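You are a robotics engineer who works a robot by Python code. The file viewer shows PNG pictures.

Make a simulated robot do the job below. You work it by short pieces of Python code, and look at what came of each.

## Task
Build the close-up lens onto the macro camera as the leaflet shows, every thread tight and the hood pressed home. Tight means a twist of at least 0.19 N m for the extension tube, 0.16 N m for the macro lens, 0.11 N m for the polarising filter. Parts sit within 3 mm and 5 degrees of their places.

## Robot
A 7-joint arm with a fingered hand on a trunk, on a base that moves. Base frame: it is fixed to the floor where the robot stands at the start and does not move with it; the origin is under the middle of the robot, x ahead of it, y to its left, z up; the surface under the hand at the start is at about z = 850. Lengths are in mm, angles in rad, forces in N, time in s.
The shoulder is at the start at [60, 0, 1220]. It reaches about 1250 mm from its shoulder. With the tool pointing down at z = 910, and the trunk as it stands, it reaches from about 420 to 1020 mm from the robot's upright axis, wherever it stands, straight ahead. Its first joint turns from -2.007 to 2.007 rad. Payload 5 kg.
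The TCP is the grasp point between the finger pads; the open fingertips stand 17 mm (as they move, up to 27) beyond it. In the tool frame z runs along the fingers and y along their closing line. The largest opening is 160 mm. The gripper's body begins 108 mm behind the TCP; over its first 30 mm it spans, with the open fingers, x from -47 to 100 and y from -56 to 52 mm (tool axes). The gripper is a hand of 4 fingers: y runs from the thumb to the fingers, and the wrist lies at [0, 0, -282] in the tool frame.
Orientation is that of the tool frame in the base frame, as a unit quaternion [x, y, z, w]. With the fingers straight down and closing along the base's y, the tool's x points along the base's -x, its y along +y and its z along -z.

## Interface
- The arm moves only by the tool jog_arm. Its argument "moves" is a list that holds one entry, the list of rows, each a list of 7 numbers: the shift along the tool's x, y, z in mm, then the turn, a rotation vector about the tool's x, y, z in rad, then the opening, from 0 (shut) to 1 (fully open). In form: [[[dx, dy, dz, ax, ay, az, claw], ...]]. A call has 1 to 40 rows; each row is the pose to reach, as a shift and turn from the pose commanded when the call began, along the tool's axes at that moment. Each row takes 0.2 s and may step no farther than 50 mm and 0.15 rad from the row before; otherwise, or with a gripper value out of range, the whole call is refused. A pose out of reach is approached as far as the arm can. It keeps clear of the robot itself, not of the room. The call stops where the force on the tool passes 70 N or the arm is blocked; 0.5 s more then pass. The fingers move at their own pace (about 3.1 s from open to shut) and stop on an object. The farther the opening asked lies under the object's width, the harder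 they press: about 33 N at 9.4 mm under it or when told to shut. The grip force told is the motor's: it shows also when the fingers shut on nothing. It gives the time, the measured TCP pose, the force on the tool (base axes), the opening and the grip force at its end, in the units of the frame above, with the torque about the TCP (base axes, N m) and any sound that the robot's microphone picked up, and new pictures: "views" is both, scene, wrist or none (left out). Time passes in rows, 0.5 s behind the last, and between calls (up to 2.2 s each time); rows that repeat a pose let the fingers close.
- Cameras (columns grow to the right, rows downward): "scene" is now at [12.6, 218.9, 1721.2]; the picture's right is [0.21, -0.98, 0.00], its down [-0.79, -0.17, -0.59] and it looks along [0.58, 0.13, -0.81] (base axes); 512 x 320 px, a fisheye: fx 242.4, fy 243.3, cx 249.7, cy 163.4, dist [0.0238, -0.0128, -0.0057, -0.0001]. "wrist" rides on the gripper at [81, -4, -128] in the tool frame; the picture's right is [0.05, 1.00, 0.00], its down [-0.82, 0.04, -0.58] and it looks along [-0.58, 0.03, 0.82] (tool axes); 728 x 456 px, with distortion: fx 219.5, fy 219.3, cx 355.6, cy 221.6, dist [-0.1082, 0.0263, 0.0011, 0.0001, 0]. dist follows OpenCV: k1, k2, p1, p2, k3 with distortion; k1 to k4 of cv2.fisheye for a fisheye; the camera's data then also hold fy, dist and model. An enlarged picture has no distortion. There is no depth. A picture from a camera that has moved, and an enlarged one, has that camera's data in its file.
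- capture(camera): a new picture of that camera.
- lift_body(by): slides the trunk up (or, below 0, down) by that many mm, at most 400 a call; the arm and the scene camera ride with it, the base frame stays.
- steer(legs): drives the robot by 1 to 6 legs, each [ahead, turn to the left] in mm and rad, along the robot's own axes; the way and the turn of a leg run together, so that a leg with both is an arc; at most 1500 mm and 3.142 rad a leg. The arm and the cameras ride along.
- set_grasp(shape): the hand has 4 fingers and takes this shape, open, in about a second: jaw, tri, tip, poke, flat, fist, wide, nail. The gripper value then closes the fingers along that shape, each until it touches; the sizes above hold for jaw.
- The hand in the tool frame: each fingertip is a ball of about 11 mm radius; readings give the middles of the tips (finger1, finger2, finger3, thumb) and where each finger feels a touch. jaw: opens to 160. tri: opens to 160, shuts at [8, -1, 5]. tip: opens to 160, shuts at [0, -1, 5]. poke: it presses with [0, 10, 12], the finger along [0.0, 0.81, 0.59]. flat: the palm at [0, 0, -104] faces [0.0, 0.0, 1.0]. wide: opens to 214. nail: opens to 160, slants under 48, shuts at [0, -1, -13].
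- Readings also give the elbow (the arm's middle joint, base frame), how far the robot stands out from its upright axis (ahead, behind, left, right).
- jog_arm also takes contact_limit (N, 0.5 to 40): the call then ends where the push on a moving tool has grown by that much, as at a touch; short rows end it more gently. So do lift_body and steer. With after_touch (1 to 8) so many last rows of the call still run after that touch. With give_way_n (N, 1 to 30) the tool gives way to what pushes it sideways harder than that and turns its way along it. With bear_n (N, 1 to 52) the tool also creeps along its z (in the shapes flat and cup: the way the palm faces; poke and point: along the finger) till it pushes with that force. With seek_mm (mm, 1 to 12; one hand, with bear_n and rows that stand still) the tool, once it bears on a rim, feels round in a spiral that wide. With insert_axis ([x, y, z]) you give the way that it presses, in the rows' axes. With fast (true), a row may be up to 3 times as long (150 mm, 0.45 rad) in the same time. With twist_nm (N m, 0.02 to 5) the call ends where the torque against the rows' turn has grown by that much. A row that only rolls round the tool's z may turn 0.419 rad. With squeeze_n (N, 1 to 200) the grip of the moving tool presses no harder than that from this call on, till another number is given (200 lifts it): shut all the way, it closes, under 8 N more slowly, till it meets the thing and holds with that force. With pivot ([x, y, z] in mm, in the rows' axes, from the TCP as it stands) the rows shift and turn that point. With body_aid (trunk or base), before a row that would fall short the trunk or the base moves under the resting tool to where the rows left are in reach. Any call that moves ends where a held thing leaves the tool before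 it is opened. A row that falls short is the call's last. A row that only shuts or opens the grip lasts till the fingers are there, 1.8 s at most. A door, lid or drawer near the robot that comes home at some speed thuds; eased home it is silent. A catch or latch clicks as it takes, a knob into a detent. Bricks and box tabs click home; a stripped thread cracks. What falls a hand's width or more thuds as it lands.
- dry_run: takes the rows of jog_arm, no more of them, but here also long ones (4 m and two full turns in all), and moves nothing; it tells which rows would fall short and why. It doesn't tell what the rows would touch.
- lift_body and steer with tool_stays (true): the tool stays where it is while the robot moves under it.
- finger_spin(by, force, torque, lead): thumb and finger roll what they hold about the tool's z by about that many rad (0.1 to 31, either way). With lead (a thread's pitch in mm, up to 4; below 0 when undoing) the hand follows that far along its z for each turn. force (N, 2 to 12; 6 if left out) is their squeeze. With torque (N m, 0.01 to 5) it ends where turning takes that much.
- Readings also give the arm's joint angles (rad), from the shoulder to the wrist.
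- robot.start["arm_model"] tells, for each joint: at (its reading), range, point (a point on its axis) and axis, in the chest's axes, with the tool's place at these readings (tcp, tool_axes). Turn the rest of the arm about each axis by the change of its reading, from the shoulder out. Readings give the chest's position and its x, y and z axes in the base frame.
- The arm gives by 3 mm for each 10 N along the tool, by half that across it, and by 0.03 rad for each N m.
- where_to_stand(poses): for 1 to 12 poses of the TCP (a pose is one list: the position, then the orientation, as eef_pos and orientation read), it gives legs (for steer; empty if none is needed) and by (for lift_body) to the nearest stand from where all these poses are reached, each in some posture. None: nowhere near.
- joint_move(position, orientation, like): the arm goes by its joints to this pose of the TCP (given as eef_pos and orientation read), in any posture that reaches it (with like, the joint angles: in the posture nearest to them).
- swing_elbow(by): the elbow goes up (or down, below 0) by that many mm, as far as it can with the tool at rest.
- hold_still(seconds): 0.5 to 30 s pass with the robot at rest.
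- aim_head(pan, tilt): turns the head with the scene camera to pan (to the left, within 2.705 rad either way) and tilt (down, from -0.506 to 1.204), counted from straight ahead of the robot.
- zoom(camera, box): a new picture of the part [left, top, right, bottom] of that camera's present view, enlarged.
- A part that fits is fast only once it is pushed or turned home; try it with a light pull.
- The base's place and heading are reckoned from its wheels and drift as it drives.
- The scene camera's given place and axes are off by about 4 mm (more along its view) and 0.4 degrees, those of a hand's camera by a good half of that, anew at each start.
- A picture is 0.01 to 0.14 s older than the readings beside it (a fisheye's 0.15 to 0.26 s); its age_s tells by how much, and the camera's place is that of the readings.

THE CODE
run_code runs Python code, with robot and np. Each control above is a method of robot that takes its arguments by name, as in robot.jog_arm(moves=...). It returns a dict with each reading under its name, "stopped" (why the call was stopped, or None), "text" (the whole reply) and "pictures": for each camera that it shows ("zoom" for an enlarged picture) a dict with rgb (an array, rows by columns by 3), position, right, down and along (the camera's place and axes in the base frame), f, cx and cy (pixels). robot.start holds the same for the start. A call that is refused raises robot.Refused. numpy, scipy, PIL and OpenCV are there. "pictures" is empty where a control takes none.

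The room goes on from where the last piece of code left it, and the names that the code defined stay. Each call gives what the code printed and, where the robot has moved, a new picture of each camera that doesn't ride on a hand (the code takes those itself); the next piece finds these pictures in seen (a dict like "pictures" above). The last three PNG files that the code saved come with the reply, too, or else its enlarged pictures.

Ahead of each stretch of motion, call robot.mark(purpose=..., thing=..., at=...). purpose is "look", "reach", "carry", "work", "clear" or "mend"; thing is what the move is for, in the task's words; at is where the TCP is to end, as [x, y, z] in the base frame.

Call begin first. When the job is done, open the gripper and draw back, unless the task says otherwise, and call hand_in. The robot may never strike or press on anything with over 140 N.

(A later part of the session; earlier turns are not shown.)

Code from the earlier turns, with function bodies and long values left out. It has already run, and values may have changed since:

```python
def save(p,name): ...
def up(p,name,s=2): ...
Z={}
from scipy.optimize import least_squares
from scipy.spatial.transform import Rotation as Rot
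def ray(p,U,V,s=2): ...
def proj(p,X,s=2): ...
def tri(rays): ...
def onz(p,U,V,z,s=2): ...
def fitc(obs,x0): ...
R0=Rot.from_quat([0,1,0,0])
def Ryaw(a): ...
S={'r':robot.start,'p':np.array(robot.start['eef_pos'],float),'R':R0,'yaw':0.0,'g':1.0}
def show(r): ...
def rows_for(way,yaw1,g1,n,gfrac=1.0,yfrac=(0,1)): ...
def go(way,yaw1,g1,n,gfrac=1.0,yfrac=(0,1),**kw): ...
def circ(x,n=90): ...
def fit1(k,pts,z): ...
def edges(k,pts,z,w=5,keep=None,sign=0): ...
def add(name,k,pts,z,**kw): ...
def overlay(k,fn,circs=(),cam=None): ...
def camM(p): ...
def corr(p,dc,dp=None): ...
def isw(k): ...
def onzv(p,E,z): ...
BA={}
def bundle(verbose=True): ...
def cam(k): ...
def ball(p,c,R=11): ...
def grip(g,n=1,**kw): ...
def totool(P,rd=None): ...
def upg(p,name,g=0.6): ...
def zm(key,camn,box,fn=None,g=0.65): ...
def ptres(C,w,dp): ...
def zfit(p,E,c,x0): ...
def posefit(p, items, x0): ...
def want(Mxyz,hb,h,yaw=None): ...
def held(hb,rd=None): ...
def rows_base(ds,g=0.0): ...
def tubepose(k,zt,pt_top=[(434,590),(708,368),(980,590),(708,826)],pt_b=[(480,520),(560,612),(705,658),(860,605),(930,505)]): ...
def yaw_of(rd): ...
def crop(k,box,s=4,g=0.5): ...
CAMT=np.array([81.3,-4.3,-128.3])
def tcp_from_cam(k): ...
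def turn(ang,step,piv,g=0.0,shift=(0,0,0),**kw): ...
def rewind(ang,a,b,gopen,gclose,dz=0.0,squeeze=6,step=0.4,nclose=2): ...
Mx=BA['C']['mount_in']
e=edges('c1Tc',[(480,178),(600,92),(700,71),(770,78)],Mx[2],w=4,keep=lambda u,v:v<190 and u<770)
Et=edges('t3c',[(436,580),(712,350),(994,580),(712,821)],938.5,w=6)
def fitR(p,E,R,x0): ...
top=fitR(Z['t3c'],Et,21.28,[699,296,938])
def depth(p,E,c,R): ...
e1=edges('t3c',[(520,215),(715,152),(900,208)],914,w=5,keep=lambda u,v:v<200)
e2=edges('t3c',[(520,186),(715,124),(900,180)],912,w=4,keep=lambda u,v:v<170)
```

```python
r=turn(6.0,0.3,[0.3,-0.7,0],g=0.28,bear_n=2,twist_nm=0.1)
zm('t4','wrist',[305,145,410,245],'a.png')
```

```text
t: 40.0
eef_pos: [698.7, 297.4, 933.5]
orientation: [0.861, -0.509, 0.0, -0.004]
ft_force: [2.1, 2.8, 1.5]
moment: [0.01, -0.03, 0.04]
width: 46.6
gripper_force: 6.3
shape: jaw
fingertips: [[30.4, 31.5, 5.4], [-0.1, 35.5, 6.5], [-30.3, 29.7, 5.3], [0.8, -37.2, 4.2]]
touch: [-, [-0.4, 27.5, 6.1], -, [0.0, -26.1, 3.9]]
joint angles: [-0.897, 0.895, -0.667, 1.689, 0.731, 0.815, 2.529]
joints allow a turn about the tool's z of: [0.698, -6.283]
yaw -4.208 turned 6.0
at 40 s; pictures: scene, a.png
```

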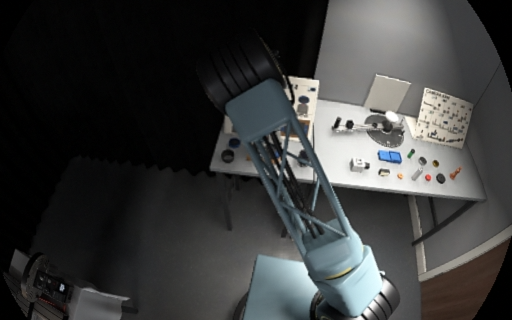

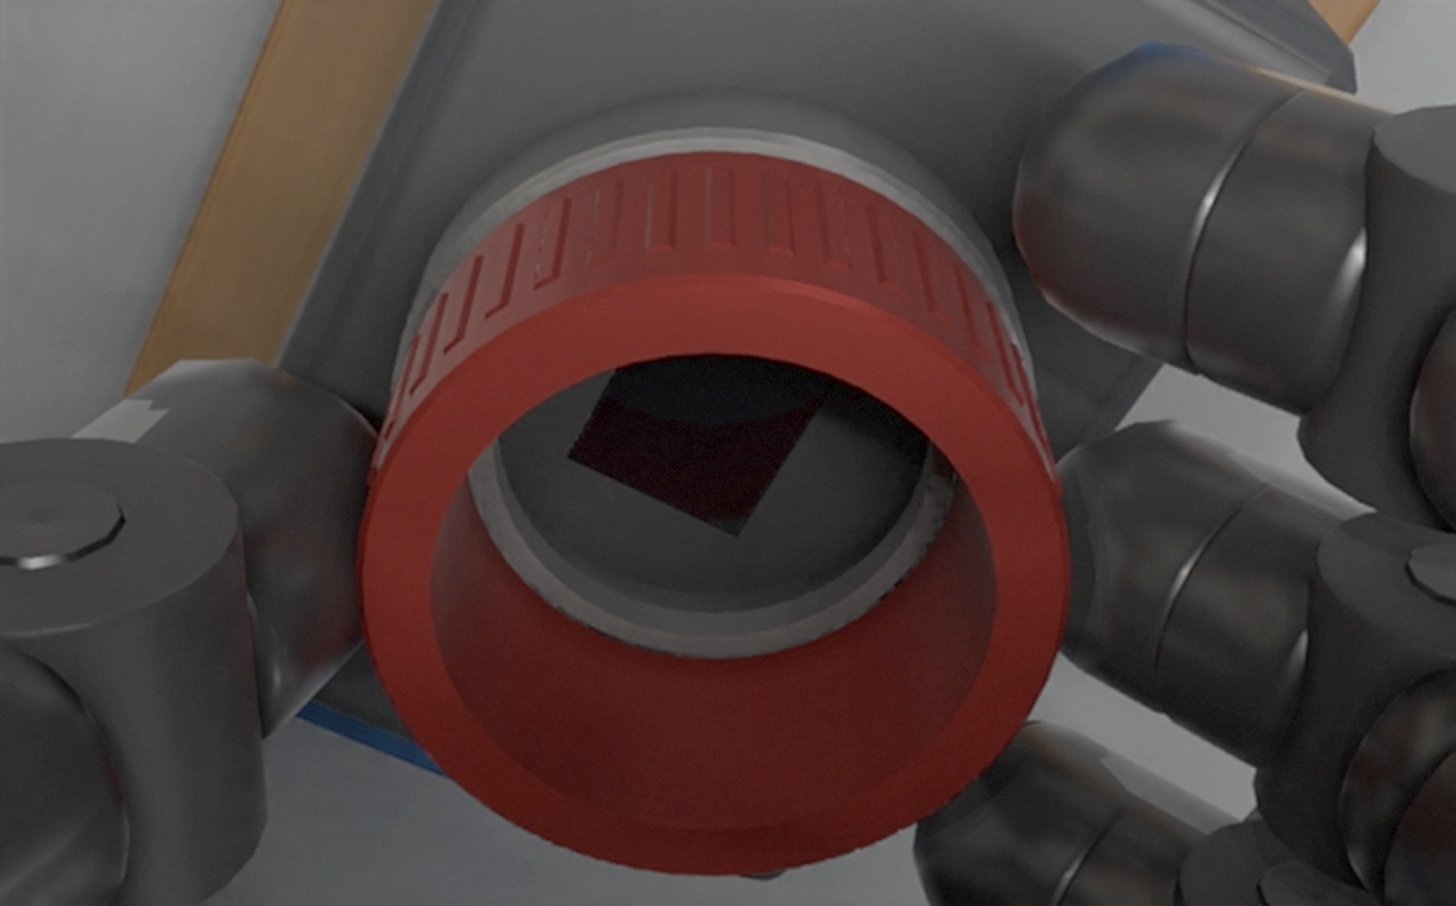

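```python
def tubegap(k,pt,p1,p2):
    Z[k+'c']=cam(k); Et=edges(k+'c',pt,937,w=6); top=fitR(Z[k+'c'],Et,21.28,[699,296,938])
    e1=edges(k+'c',p1,912,w=5,keep=lambda u,v:v<200); e2=edges(k+'c',p2,910,w=4,keep=lambda u,v:v<170)
    t=Rot.from_quat(Z[k]['read']['orientation']).inv().apply(top-tcp_from_cam(k))
    print('top',top,'tool',t,'red bottom',top[2]-depth(Z[k+'c'],e1,top,26.85),'mount edge',top[2]-depth(Z[k+'c'],e2,top,27.85)); return t
t=tubegap('t4',[(431,585),(712,354),(997,585),(712,829)],[(520,215),(715,152),(900,208)],[(520,190),(715,128),(900,184)])
r=rewind(6.0,(0.3,-0.7),(0,-1),0.41,0.28,dz=-1.0,squeeze=7)
zm('t5','wrist',[305,145,410,245],'a.png')
```

```text
t4c 102 [699.66 296.61 937.    21.35] 0.04
t4c 21 [699.39 297.1  912.    27.22] 0.01
t4c 19 [699.67 296.61 910.    27.88] 0.02
top [699.79 296.4  937.39] tool [ 1.39 -0.43 -4.69] red bottom 24.22047548220894 mount edge 26.783927796270746
t: 46.2
eef_pos: [699.6, 295.0, 931.7]
orientation: [0.783, -0.622, 0.0, 0.001]
ft_force: [2.9, 0.8, 0.2]
mean force: [2.75, 0.43, -0.06]
moment: [-0.03, 0.05, -0.02]
width: 48.3
gripper_force: 7.2
shape: jaw
fingertips: [[29.9, 32.3, 6.3], [-0.1, 35.5, 6.5], [-30.1, 32.9, 5.7], [-0.1, -38.4, 4.6]]
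touch: [-, [1.3, 25.4, 6.1], -, [-1.1, -27.3, 4.2]]
joint angles: [0.073, 0.929, 0.74, 1.686, -0.798, 0.855, -2.351]
joints allow a turn about the tool's z of: [6.283, -0.873]
at 46 s; pictures: scene, a.png
```

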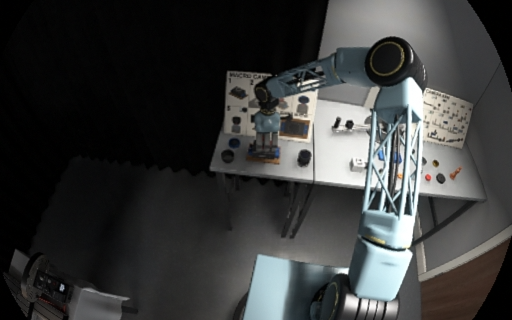

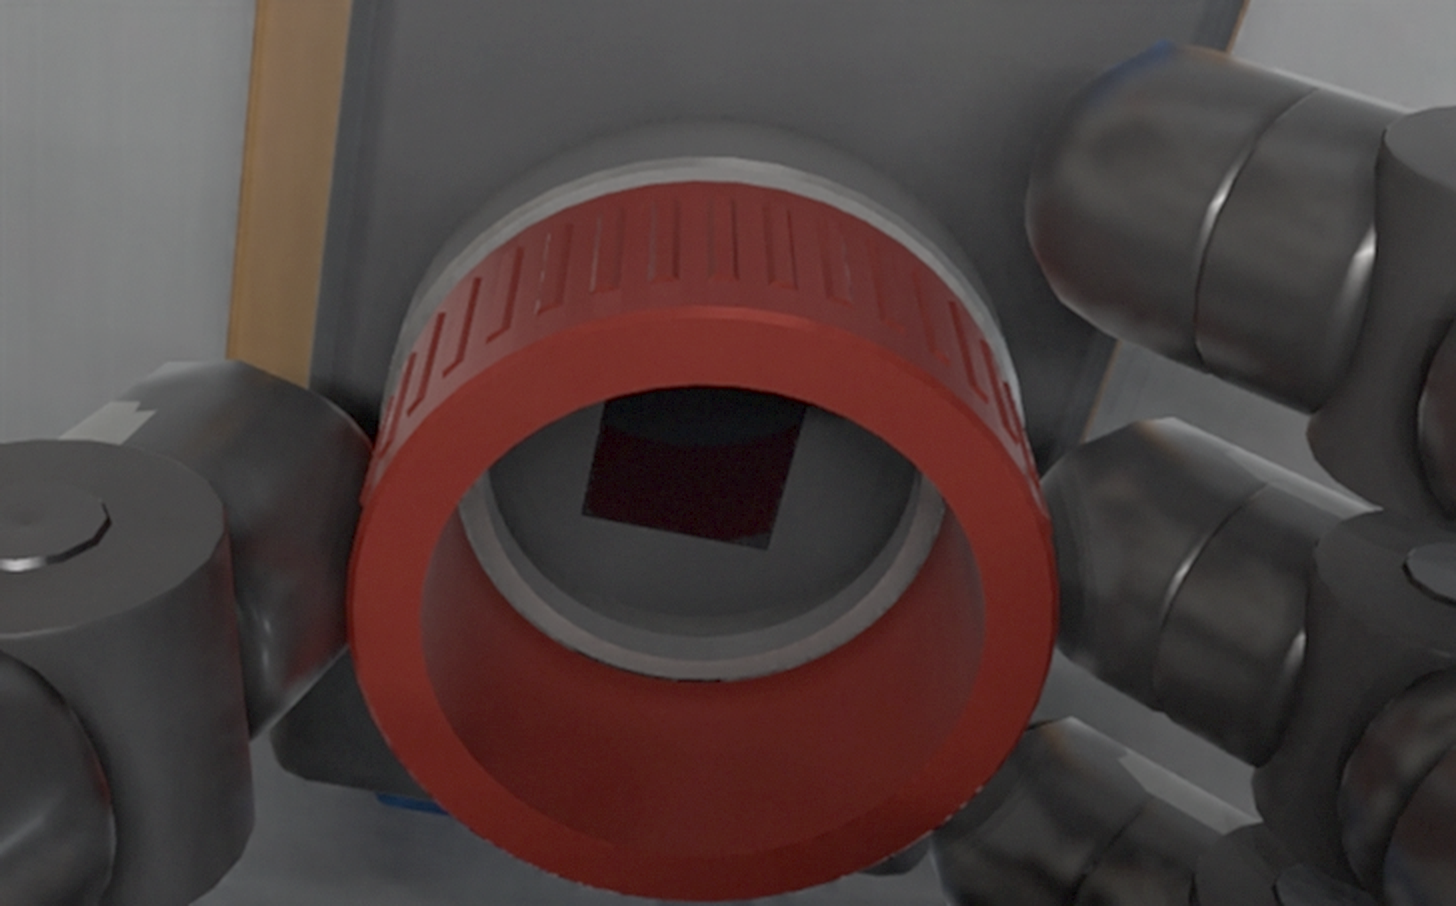

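```python
def intool(k,top):
    # place of a point in the tool frame, from the camera's fixed seat (free of reading noise)
    p=Z[k]; M=camM(p); Mt=R0.inv().as_matrix()@camM(Z['wR'])
    return CAMT+Mt@np.linalg.solve(M,np.asarray(top)[:3]-p['position']-BA['dp'].get(p['read']['t'],np.zeros(6))[:3])
Z['t5c']=cam('t5'); Et=edges('t5c',[(421,615),(703,386),(987,615),(703,858)],937,w=6); top=fitR(Z['t5c'],Et,21.28,[699,296,938]); t=intool('t5',top); print(top,t)
r=turn(6.0,0.3,[t[0],t[1],0],g=0.28,twist_nm=0.1)
zm('t6','wrist',[305,145,410,245],'a.png')
```

```text
t5c 103 [699.9  297.85 937.    21.29] 0.04
[699.9  297.82 937.03] [-0.87 -1.   -5.79]
t: 50.6
eef_pos: [698.7, 297.2, 931.2]
orientation: [0.862, -0.508, 0.001, -0.002]
ft_force: [0.5, 3.6, 0.6]
moment: [-0.01, 0.0, 0.08]
width: 46.6
gripper_force: 6.8
shape: jaw
fingertips: [[29.6, 30.5, 6.4], [-0.1, 35.5, 6.5], [-30.3, 31.6, 6.4], [-0.4, -36.7, 4.2]]
touch: [-, [0.0, 26.4, 5.5], -, [0.0, -26.8, 3.7]]
joint angles: [-0.892, 0.894, -0.658, 1.688, 0.719, 0.813, 2.538]
joints allow a turn about the tool's z of: [0.698, -6.283]
yaw -4.208 turned 6.0
at 51 s; pictures: scene, a.png
```

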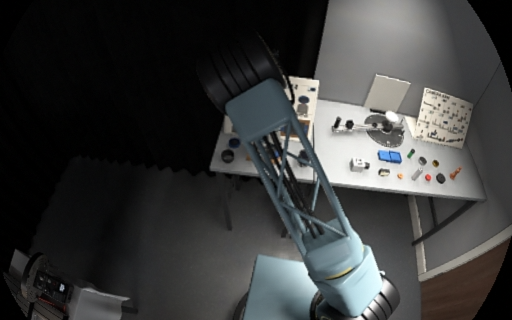

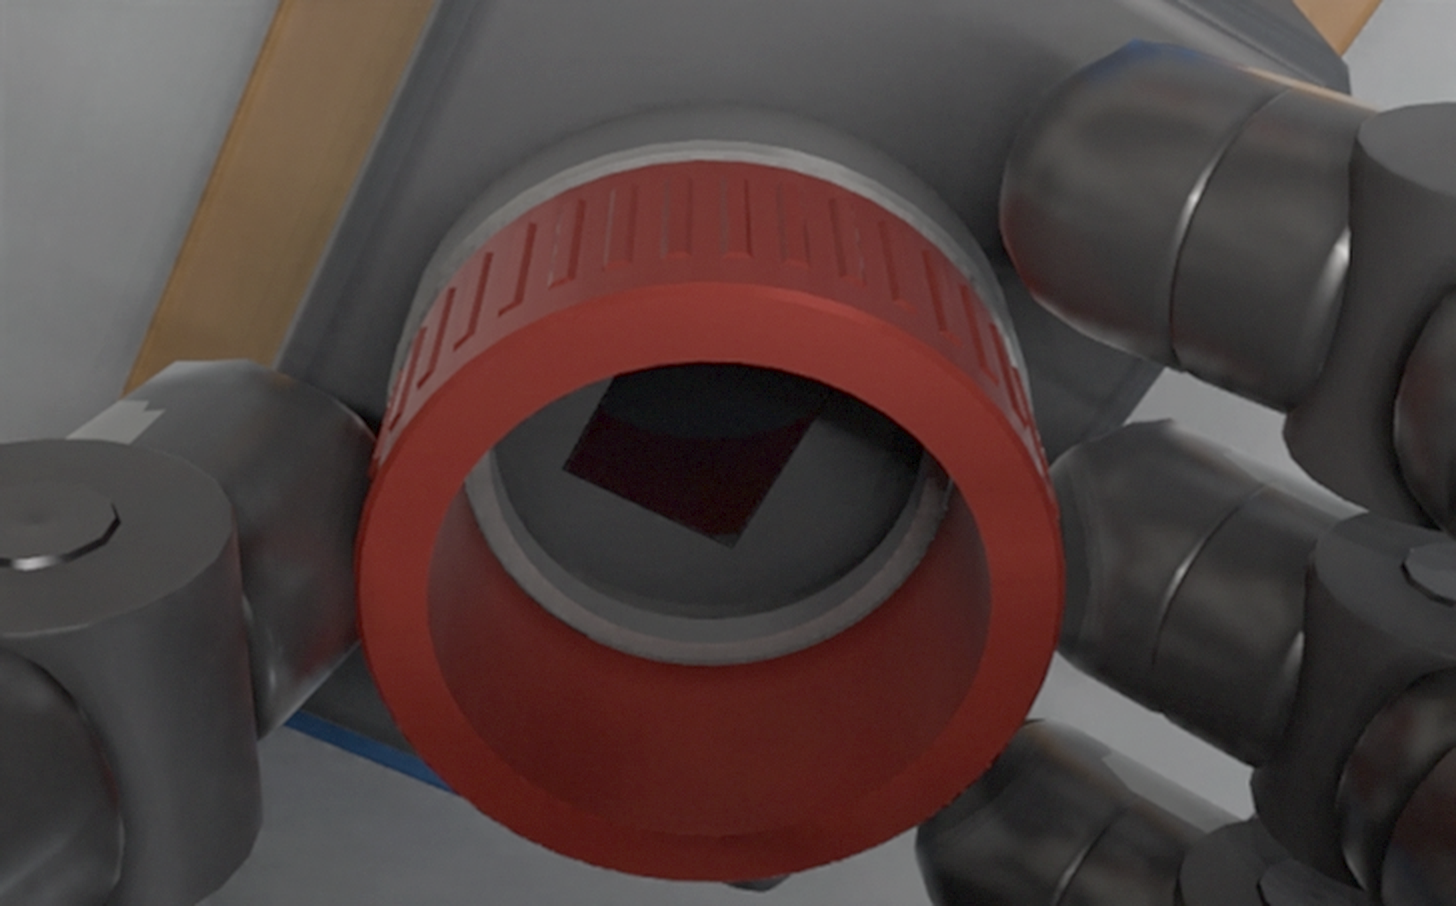

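```python
t=tubegap('t6',[(427,595),(708,362),(992,595),(708,836)],[(520,222),(710,160),(900,218)],[(520,200),(712,141),(900,197)])
r=turn(0.5,0.05,[0,-0.8,0],g=0.28,twist_nm=0.18,squeeze_n=9)
zm('t7','wrist',[305,145,410,245],'a.png')
```

```text
t6c 92 [699.28 296.36 937.    21.22] 0.03
t6c 19 [698.98 296.84 912.    27.  ] 0.02
t6c 16 [698.83 297.03 910.    28.11] 0.02
top [699.15 296.57 936.62] tool [ 0.37 -0.52 -4.71] red bottom 24.143120094862184 mount edge 25.774748265979383
t: 53.0
eef_pos: [698.4, 297.5, 931.5]
orientation: [0.71, -0.704, 0.001, -0.002]
ft_force: [3.6, -0.4, 0.0]
moment: [0.03, 0.02, 0.04]
width: 46.3
gripper_force: 5.3
shape: jaw
fingertips: [[29.4, 31.6, 6.0], [-0.1, 35.5, 6.5], [-30.3, 31.6, 6.4], [0.5, -37.3, 5.6]]
touch: [-, [-0.2, 25.7, 6.3], -, [0.5, -27.0, 4.7]]
joint angles: [-0.96, 0.937, -0.768, 1.689, 0.829, 0.866, 2.96]
joints allow a turn about the tool's z of: [0.175, -6.283]
yaw -4.708 turned 0.5
at 53 s; pictures: scene, a.png
```

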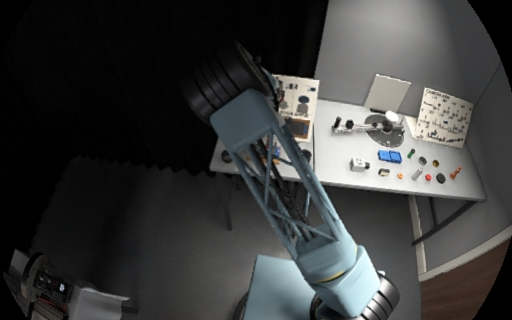

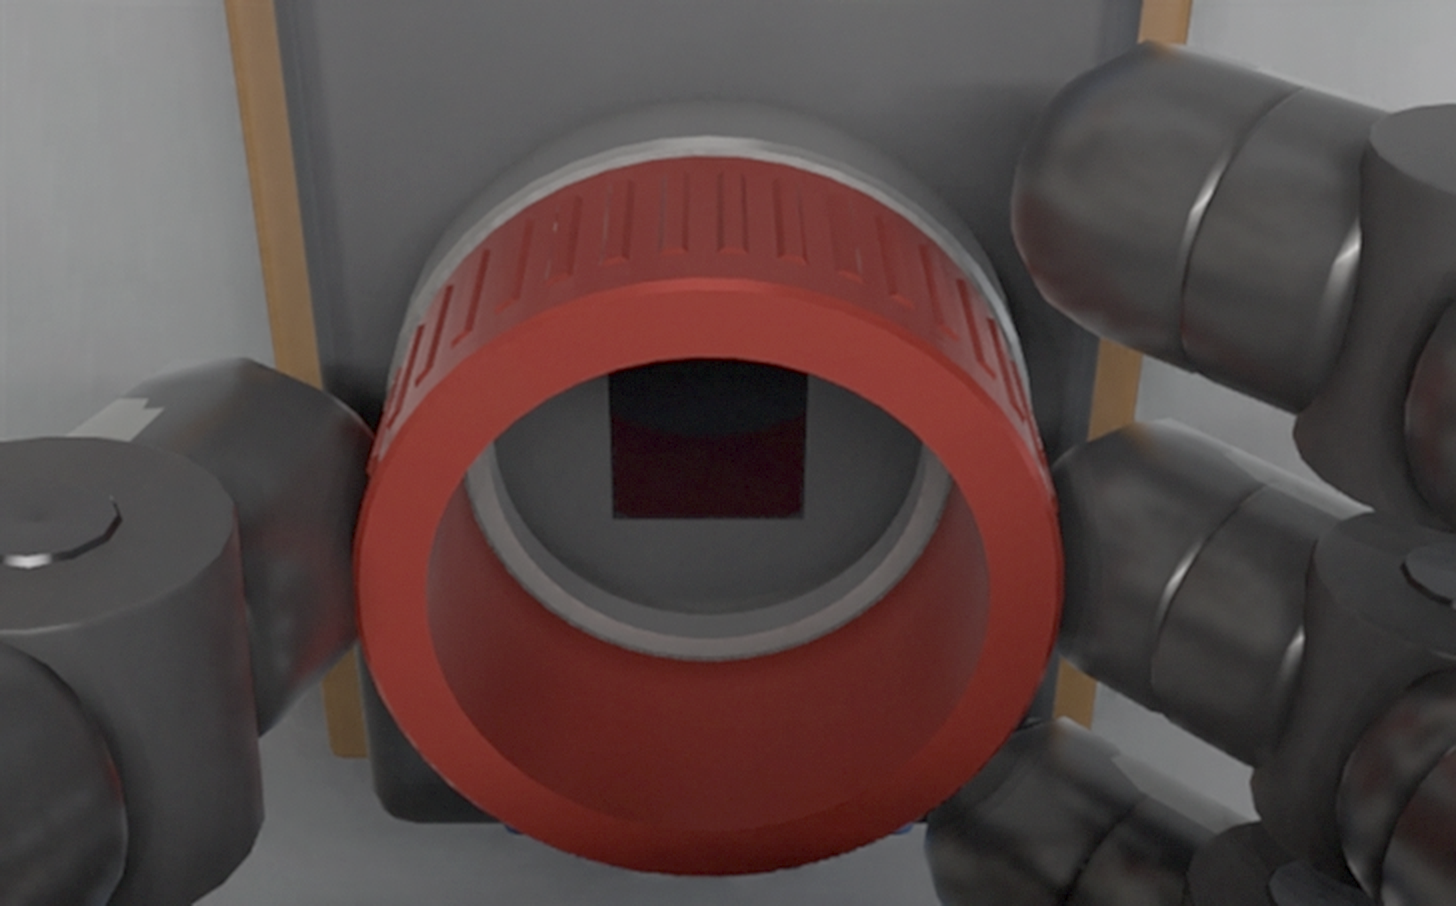

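```python
r=rewind(6.4,(0.0,-0.8),(0,-1),0.41,0.21,dz=-1.0,squeeze=9)
zm('t8','wrist',[305,145,410,245],'a.png')
if r['stopped'] is None and r['gripper_force']>5:
    r=turn(4.5,0.12,[0,-0.8,0],g=0.21,twist_nm=0.12)
    zm('t9','wrist',[305,145,410,245],'b.png')
```

```text
t: 59.3
eef_pos: [699.3, 298.2, 933.6]
orientation: [0.751, -0.66, -0.001, -0.002]
ft_force: [3.8, 0.4, 0.5]
mean force: [1.66, 0.33, 0.49]
moment: [0.02, 0.03, -0.02]
width: 43.5
gripper_force: 9.0
shape: jaw
fingertips: [[29.9, 25.7, 5.7], [0.0, 37.0, 7.4], [-29.9, 28.4, 5.2], [0.3, -36.3, 4.1]]
touch: [-, [1.9, 27.1, 7.5], -, [-1.2, -26.3, 3.9]]
joint angles: [0.051, 0.913, 0.709, 1.684, -0.761, 0.838, -2.272]
joints allow a turn about the tool's z of: [6.283, -0.873]
t: 61.0
eef_pos: [701.2, 297.5, 933.3]
orientation: [-0.554, 0.832, 0.002, 0.003]
ft_force: [2.6, -2.1, -0.2]
moment: [0.02, -0.02, -0.09]
width: 42.6
gripper_force: 8.5
shape: jaw
fingertips: [[29.9, 25.7, 5.7], [0.0, 37.0, 7.4], [-30.6, 26.9, 6.0], [0.3, -36.3, 4.1]]
touch: [-, [-0.2, 27.6, 6.5], -, [0.7, -24.4, 4.3]]
joint angles: [-0.019, 0.871, 0.593, 1.686, -0.644, 0.784, -1.829]
joints allow a turn about the tool's z of: [6.109, -1.396]
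stopped in row 6: the torque grew by the amount asked; the commanded pose is now the measured one
yaw 1.175 turned 0.517
at 61 s; pictures: scene, a.png, b.png
```

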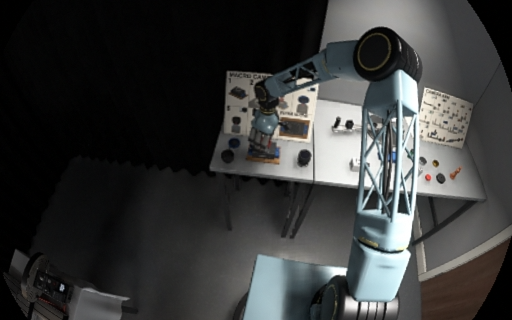

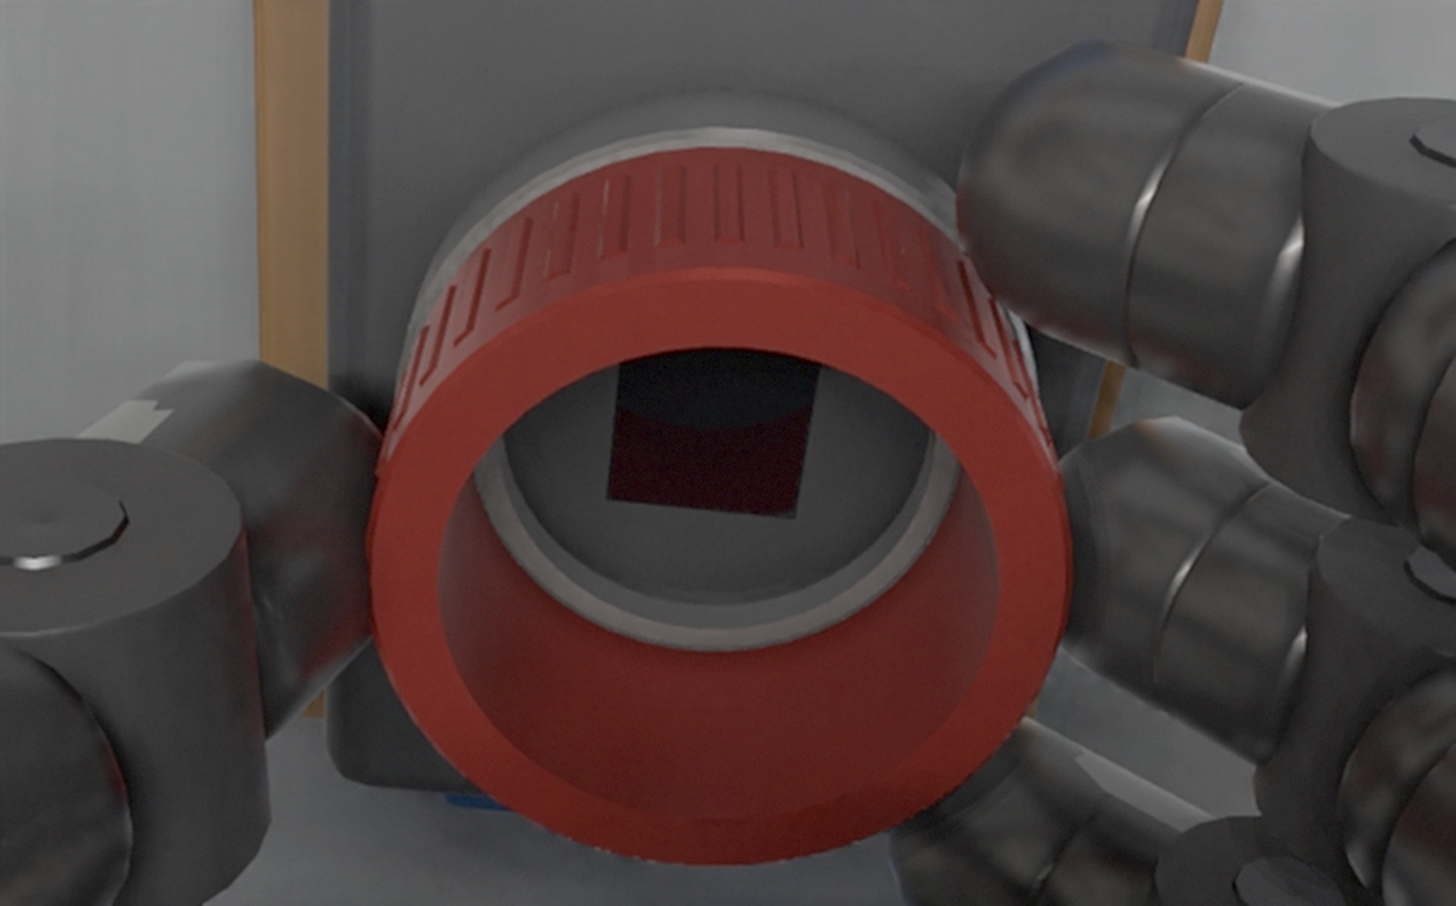

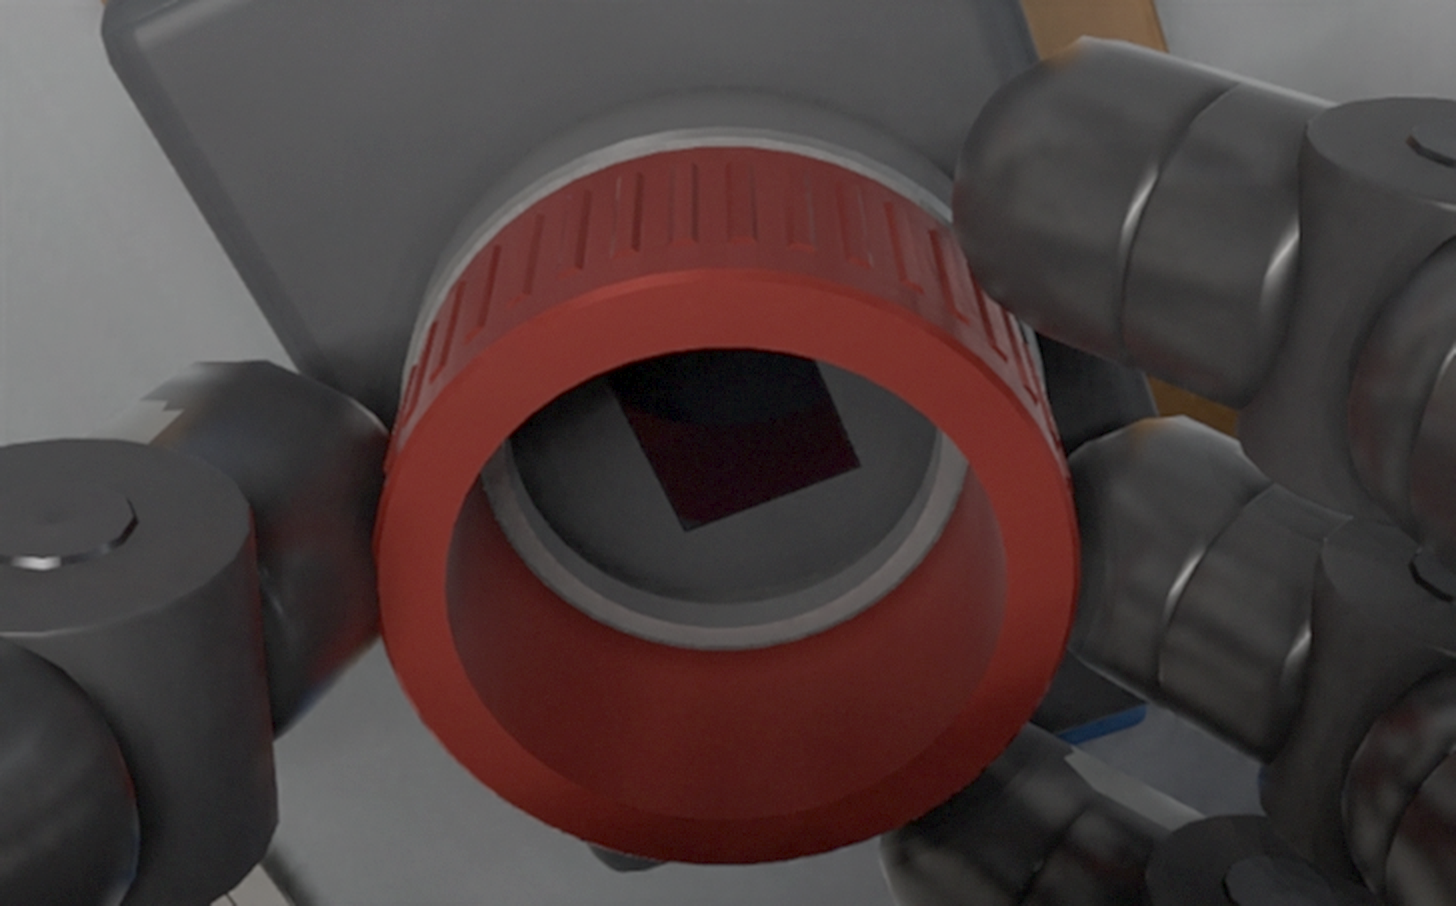

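```python
def nudge(ang,g,piv=(0,-0.8,0),guard=0.4,step=0.02,**kw):
    n=int(np.ceil(abs(ang)/step-1e-9)); rows=[[0,0,0,0,0,ang*(i+1)/n,g] for i in range(n)]
    r=robot.jog_arm(moves=[rows],pivot=[float(v) for v in piv],views="none",twist_nm=guard,**kw); S['r']=r
    if r['stopped'] is None: S['yaw']-=ang
    else: S['yaw']=float(yaw_of(r))
    S['R']=Ryaw(S['yaw'])
    print('t',r['t'],'M',r['moment'],'F',r['ft_force'],'grip',r['gripper_force'],'yaw',round(float(yaw_of(r)),3),r['stopped'],[l for l in r['text'].split('\n') if 'sound' in l or 'heard' in l]); return r
r=nudge(0.06,0.21,guard=0.38)
zm('t10','wrist',[305,145,410,245])
```

```text
t 62.0 M [0.0, 0.01, 0.18] F [3.6, -1.9, 1.0] grip 9.0 yaw 1.12 None []
at 62 s; pictures: scene, 086_zoom.png
```

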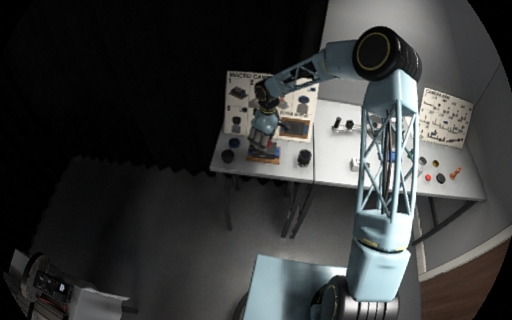

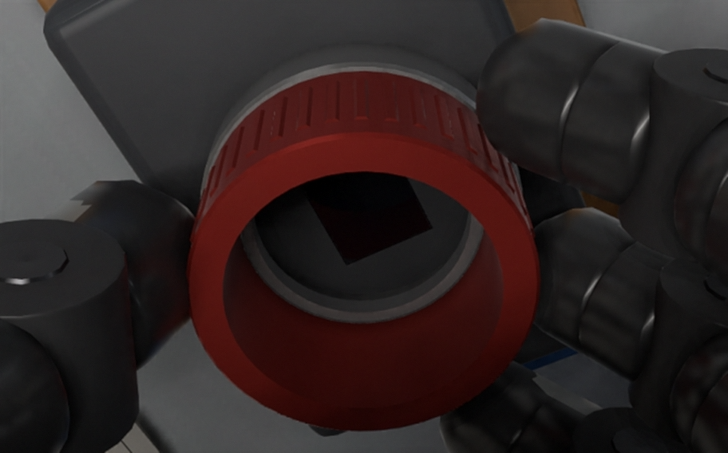

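```python
r=nudge(0.05,0.21,guard=0.2)
zm('t11','wrist',[305,145,410,245],'a.png')
```

```text
t 62.9 M [0.0, 0.01, 0.19] F [3.3, 0.4, -0.1] grip 9.4 yaw 1.072 None []
at 63 s; pictures: scene, a.png
```

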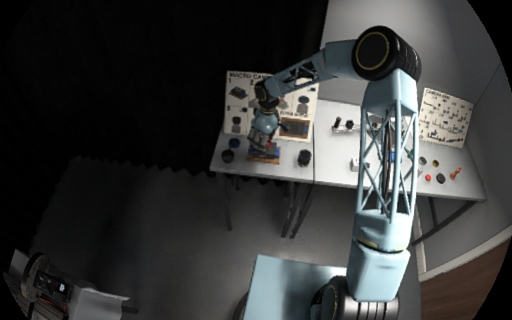

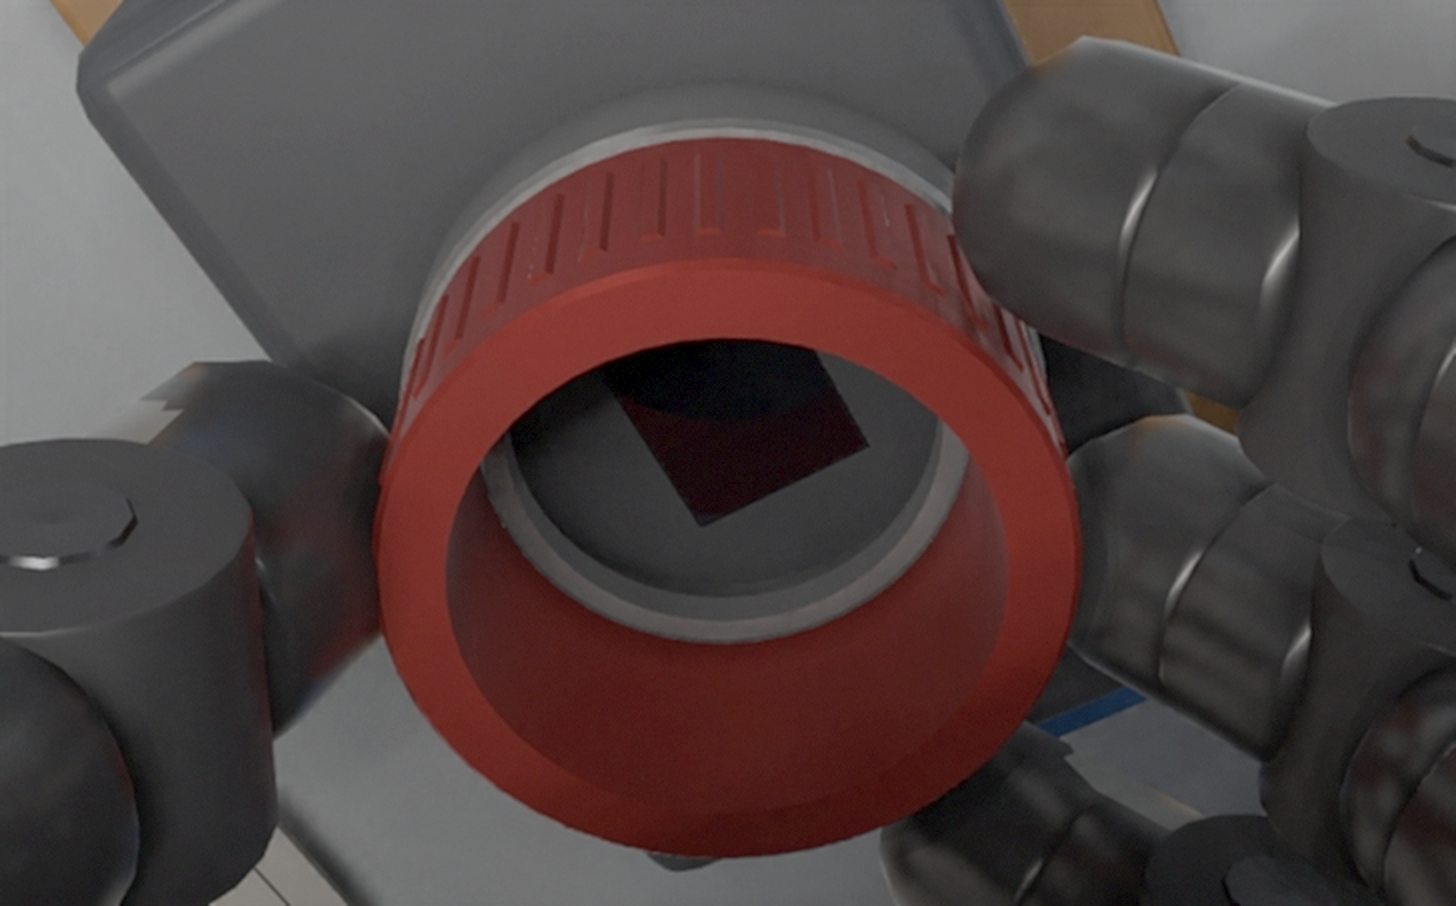

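```python
def nudge(ang,g,piv=(0,-0.8,0),guard=0.4,step=0.02,pre=0,**kw):
    n=int(np.ceil(abs(ang)/step-1e-9)); rows=[[0,0,0,0,0,0,g]]*pre+[[0,0,0,0,0,ang*(i+1)/n,g] for i in range(n)]
    r=robot.jog_arm(moves=[rows],pivot=[float(v) for v in piv],views="none",twist_nm=guard,**kw); S['r']=r
    if r['stopped'] is None: S['yaw']-=ang
    else: S['yaw']=float(yaw_of(r))
    S['R']=Ryaw(S['yaw']); S['g']=g
    show(r); print('yaw',round(float(yaw_of(r)),3)); return r
r=nudge(0.08,0.21,guard=0.2,pre=2,squeeze_n=14)
zm('t12','wrist',[305,145,410,245],'a.png')
```

```text
t: 64.5
eef_pos: [700.6, 298.0, 933.0]
orientation: [-0.475, 0.88, 0.002, 0.004]
ft_force: [7.5, 0.2, 1.0]
moment: [0.01, 0.03, 0.28]
width: 41.8
gripper_force: 13.8
shape: jaw
fingertips: [[30.5, 22.1, 4.9], [0.0, 37.0, 7.4], [-29.7, 23.8, 3.9], [0.3, -35.2, 4.2]]
touch: [[23.6, 16.6, 4.7], [0.8, 27.8, 7.1], -, [1.9, -25.4, 3.6]]
joint angles: [-0.047, 0.857, 0.553, 1.684, -0.6, 0.768, -1.676]
joints allow a turn about the tool's z of: [5.934, -1.571]
yaw 0.99
at 64 s; pictures: scene, a.png
```

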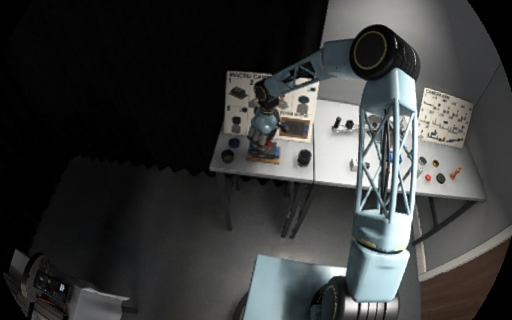

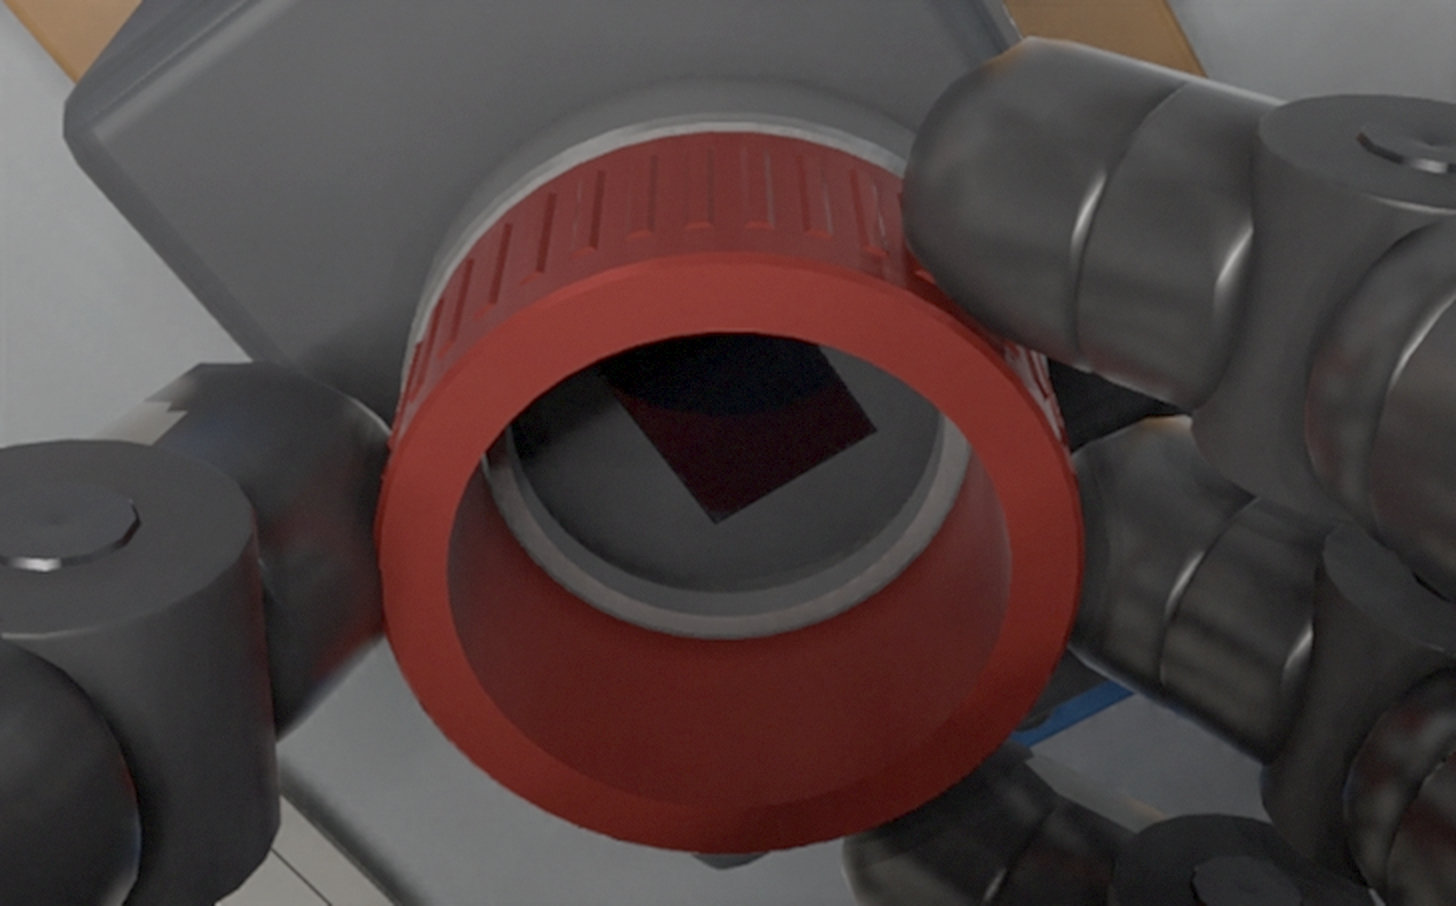

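```python
zm('sR2','scene',[280,128,324,172],'a.png')
Z['sR2c']=cam('sR2'); G=BA['C']['glass']
e=edges('sR2c',[(483,597),(555,543),(630,602),(557,657)],G[2],w=8); print(G)
Z['sRc']=cam('sR'); e=edges('sRc',[(483,597),(555,543),(630,602),(557,657)],G[2],w=8)
print(Z['sR2']['cx'],Z['sR2']['cy'],Z['sR2']['position'])
```

```text
sR2c 105 [684.27 115.29 910.33  19.85] 0.09
[684.31 115.4  910.33  19.81]
sRc 100 [684.3  115.37 910.33  19.89] 0.11
-167.6 364.9 [  13.5  219.2 1721. ]
at 64 s; pictures: a.png
```

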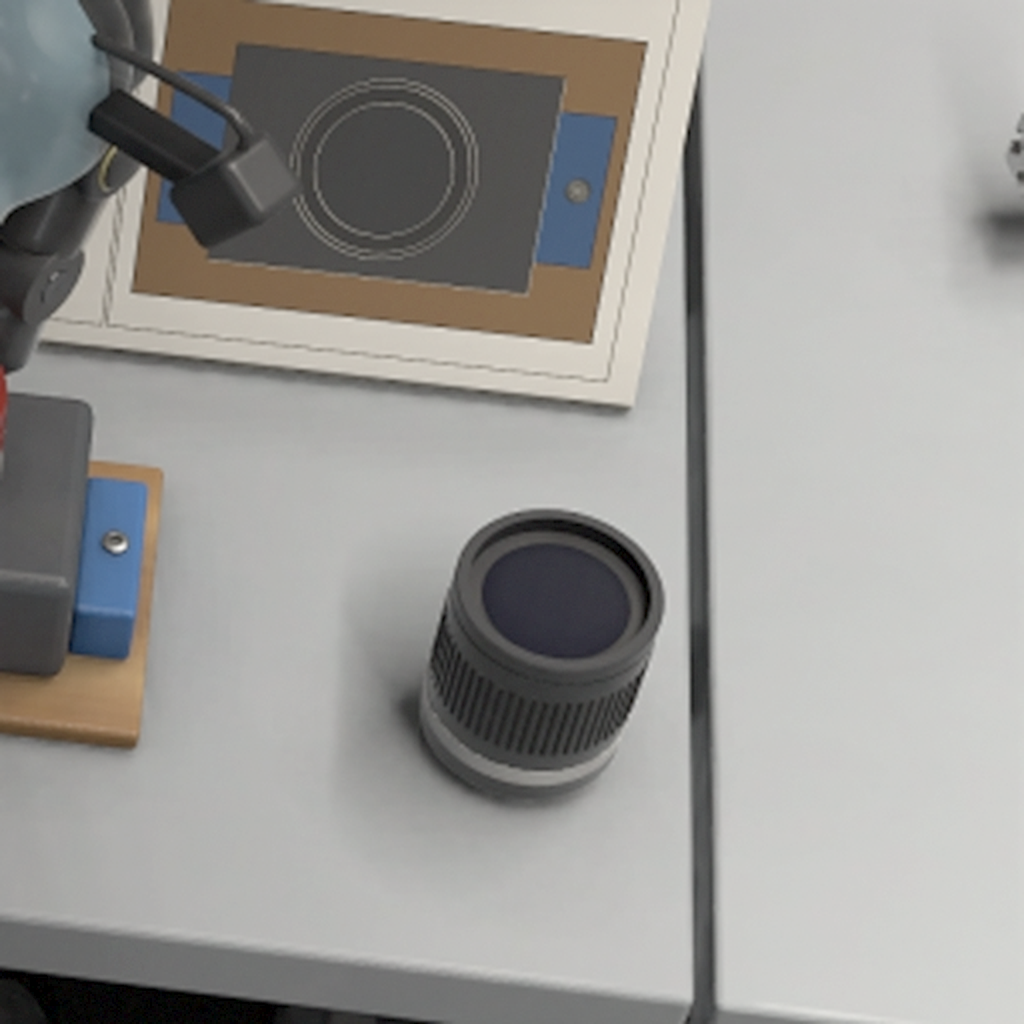

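```python
def resync(rd=None):
    rd=rd or S['r']; S['p']=np.array(rd['eef_pos'],float); S['R']=Rot.from_quat(rd['orientation']); S['yaw']=float(yaw_of(rd))
S['R']=Rot.from_quat(Z['t9']['read']['orientation'])*Rot.from_rotvec([0,0,0.19]); S['p']=np.array([700.9,297.6,933.2]); S['yaw']=0.985
robot.mark(purpose="clear",thing="extension tube",at=[700,296,975])
S['g']=0.54
rows=[[0,0,0,0,0,0,0.42]]+rows_for([(699.8,296.5,975)],1.05,0.54,3)
r=robot.jog_arm(moves=[rows],views="none"); S.update(r=r,p=np.array([699.8,296.5,975.]),yaw=1.05,R=Ryaw(1.05)); show(r)
zm('u1','wrist',[290,110,420,230],'a.png')
if r['stopped'] is None:
    yl=1.6; L=np.array([684.3,115.35,893])-Ryaw(yl).apply([0,-1,0])
    robot.mark(purpose="reach",thing="macro lens",at=[float(v) for v in L])
    r=go([(694,220,985),(L[0]+0.5,L[1]+6,962),(L[0],L[1],935),L],yl,0.54,14,yfrac=(0,0.65),views="none"); show(r)
    zm('l1','wrist',[270,110,450,290],'b.png')
    zm('l1s','scene',[280,128,330,178],'c.png')
```

```text
t: 68.1
eef_pos: [696.7, 297.2, 973.2]
orientation: [-0.498, 0.867, -0.001, 0.002]
ft_force: [-0.7, -0.2, 0.0]
moment: [-0.03, 0.04, 0.02]
width: 85.3
gripper_force: 0.2
shape: jaw
fingertips: [[29.7, 54.4, 6.1], [0.6, 54.0, 6.8], [-29.6, 53.3, 7.0], [0.2, -55.5, 3.5]]
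joint angles: [-0.023, 0.805, 0.593, 1.689, -0.583, 0.827, -1.735]
joints allow a turn about the tool's z of: [5.934, -1.571]
t: 71.4
eef_pos: [681.1, 116.1, 891.0]
orientation: [0.716, -0.698, 0.001, -0.003]
ft_force: [-0.5, 0.0, 0.0]
moment: [-0.02, 0.0, 0.0]
width: 85.3
gripper_force: 0.1
shape: jaw
fingertips: [[29.7, 54.4, 6.1], [0.6, 54.0, 6.8], [-29.6, 53.3, 7.0], [0.2, -55.5, 3.5]]
joint angles: [0.291, 0.859, 0.623, 1.89, -0.805, 0.658, -2.334]
joints allow a turn about the tool's z of: [6.283, -0.873]
at 71 s; pictures: scene, a.png, b.png, c.png
```

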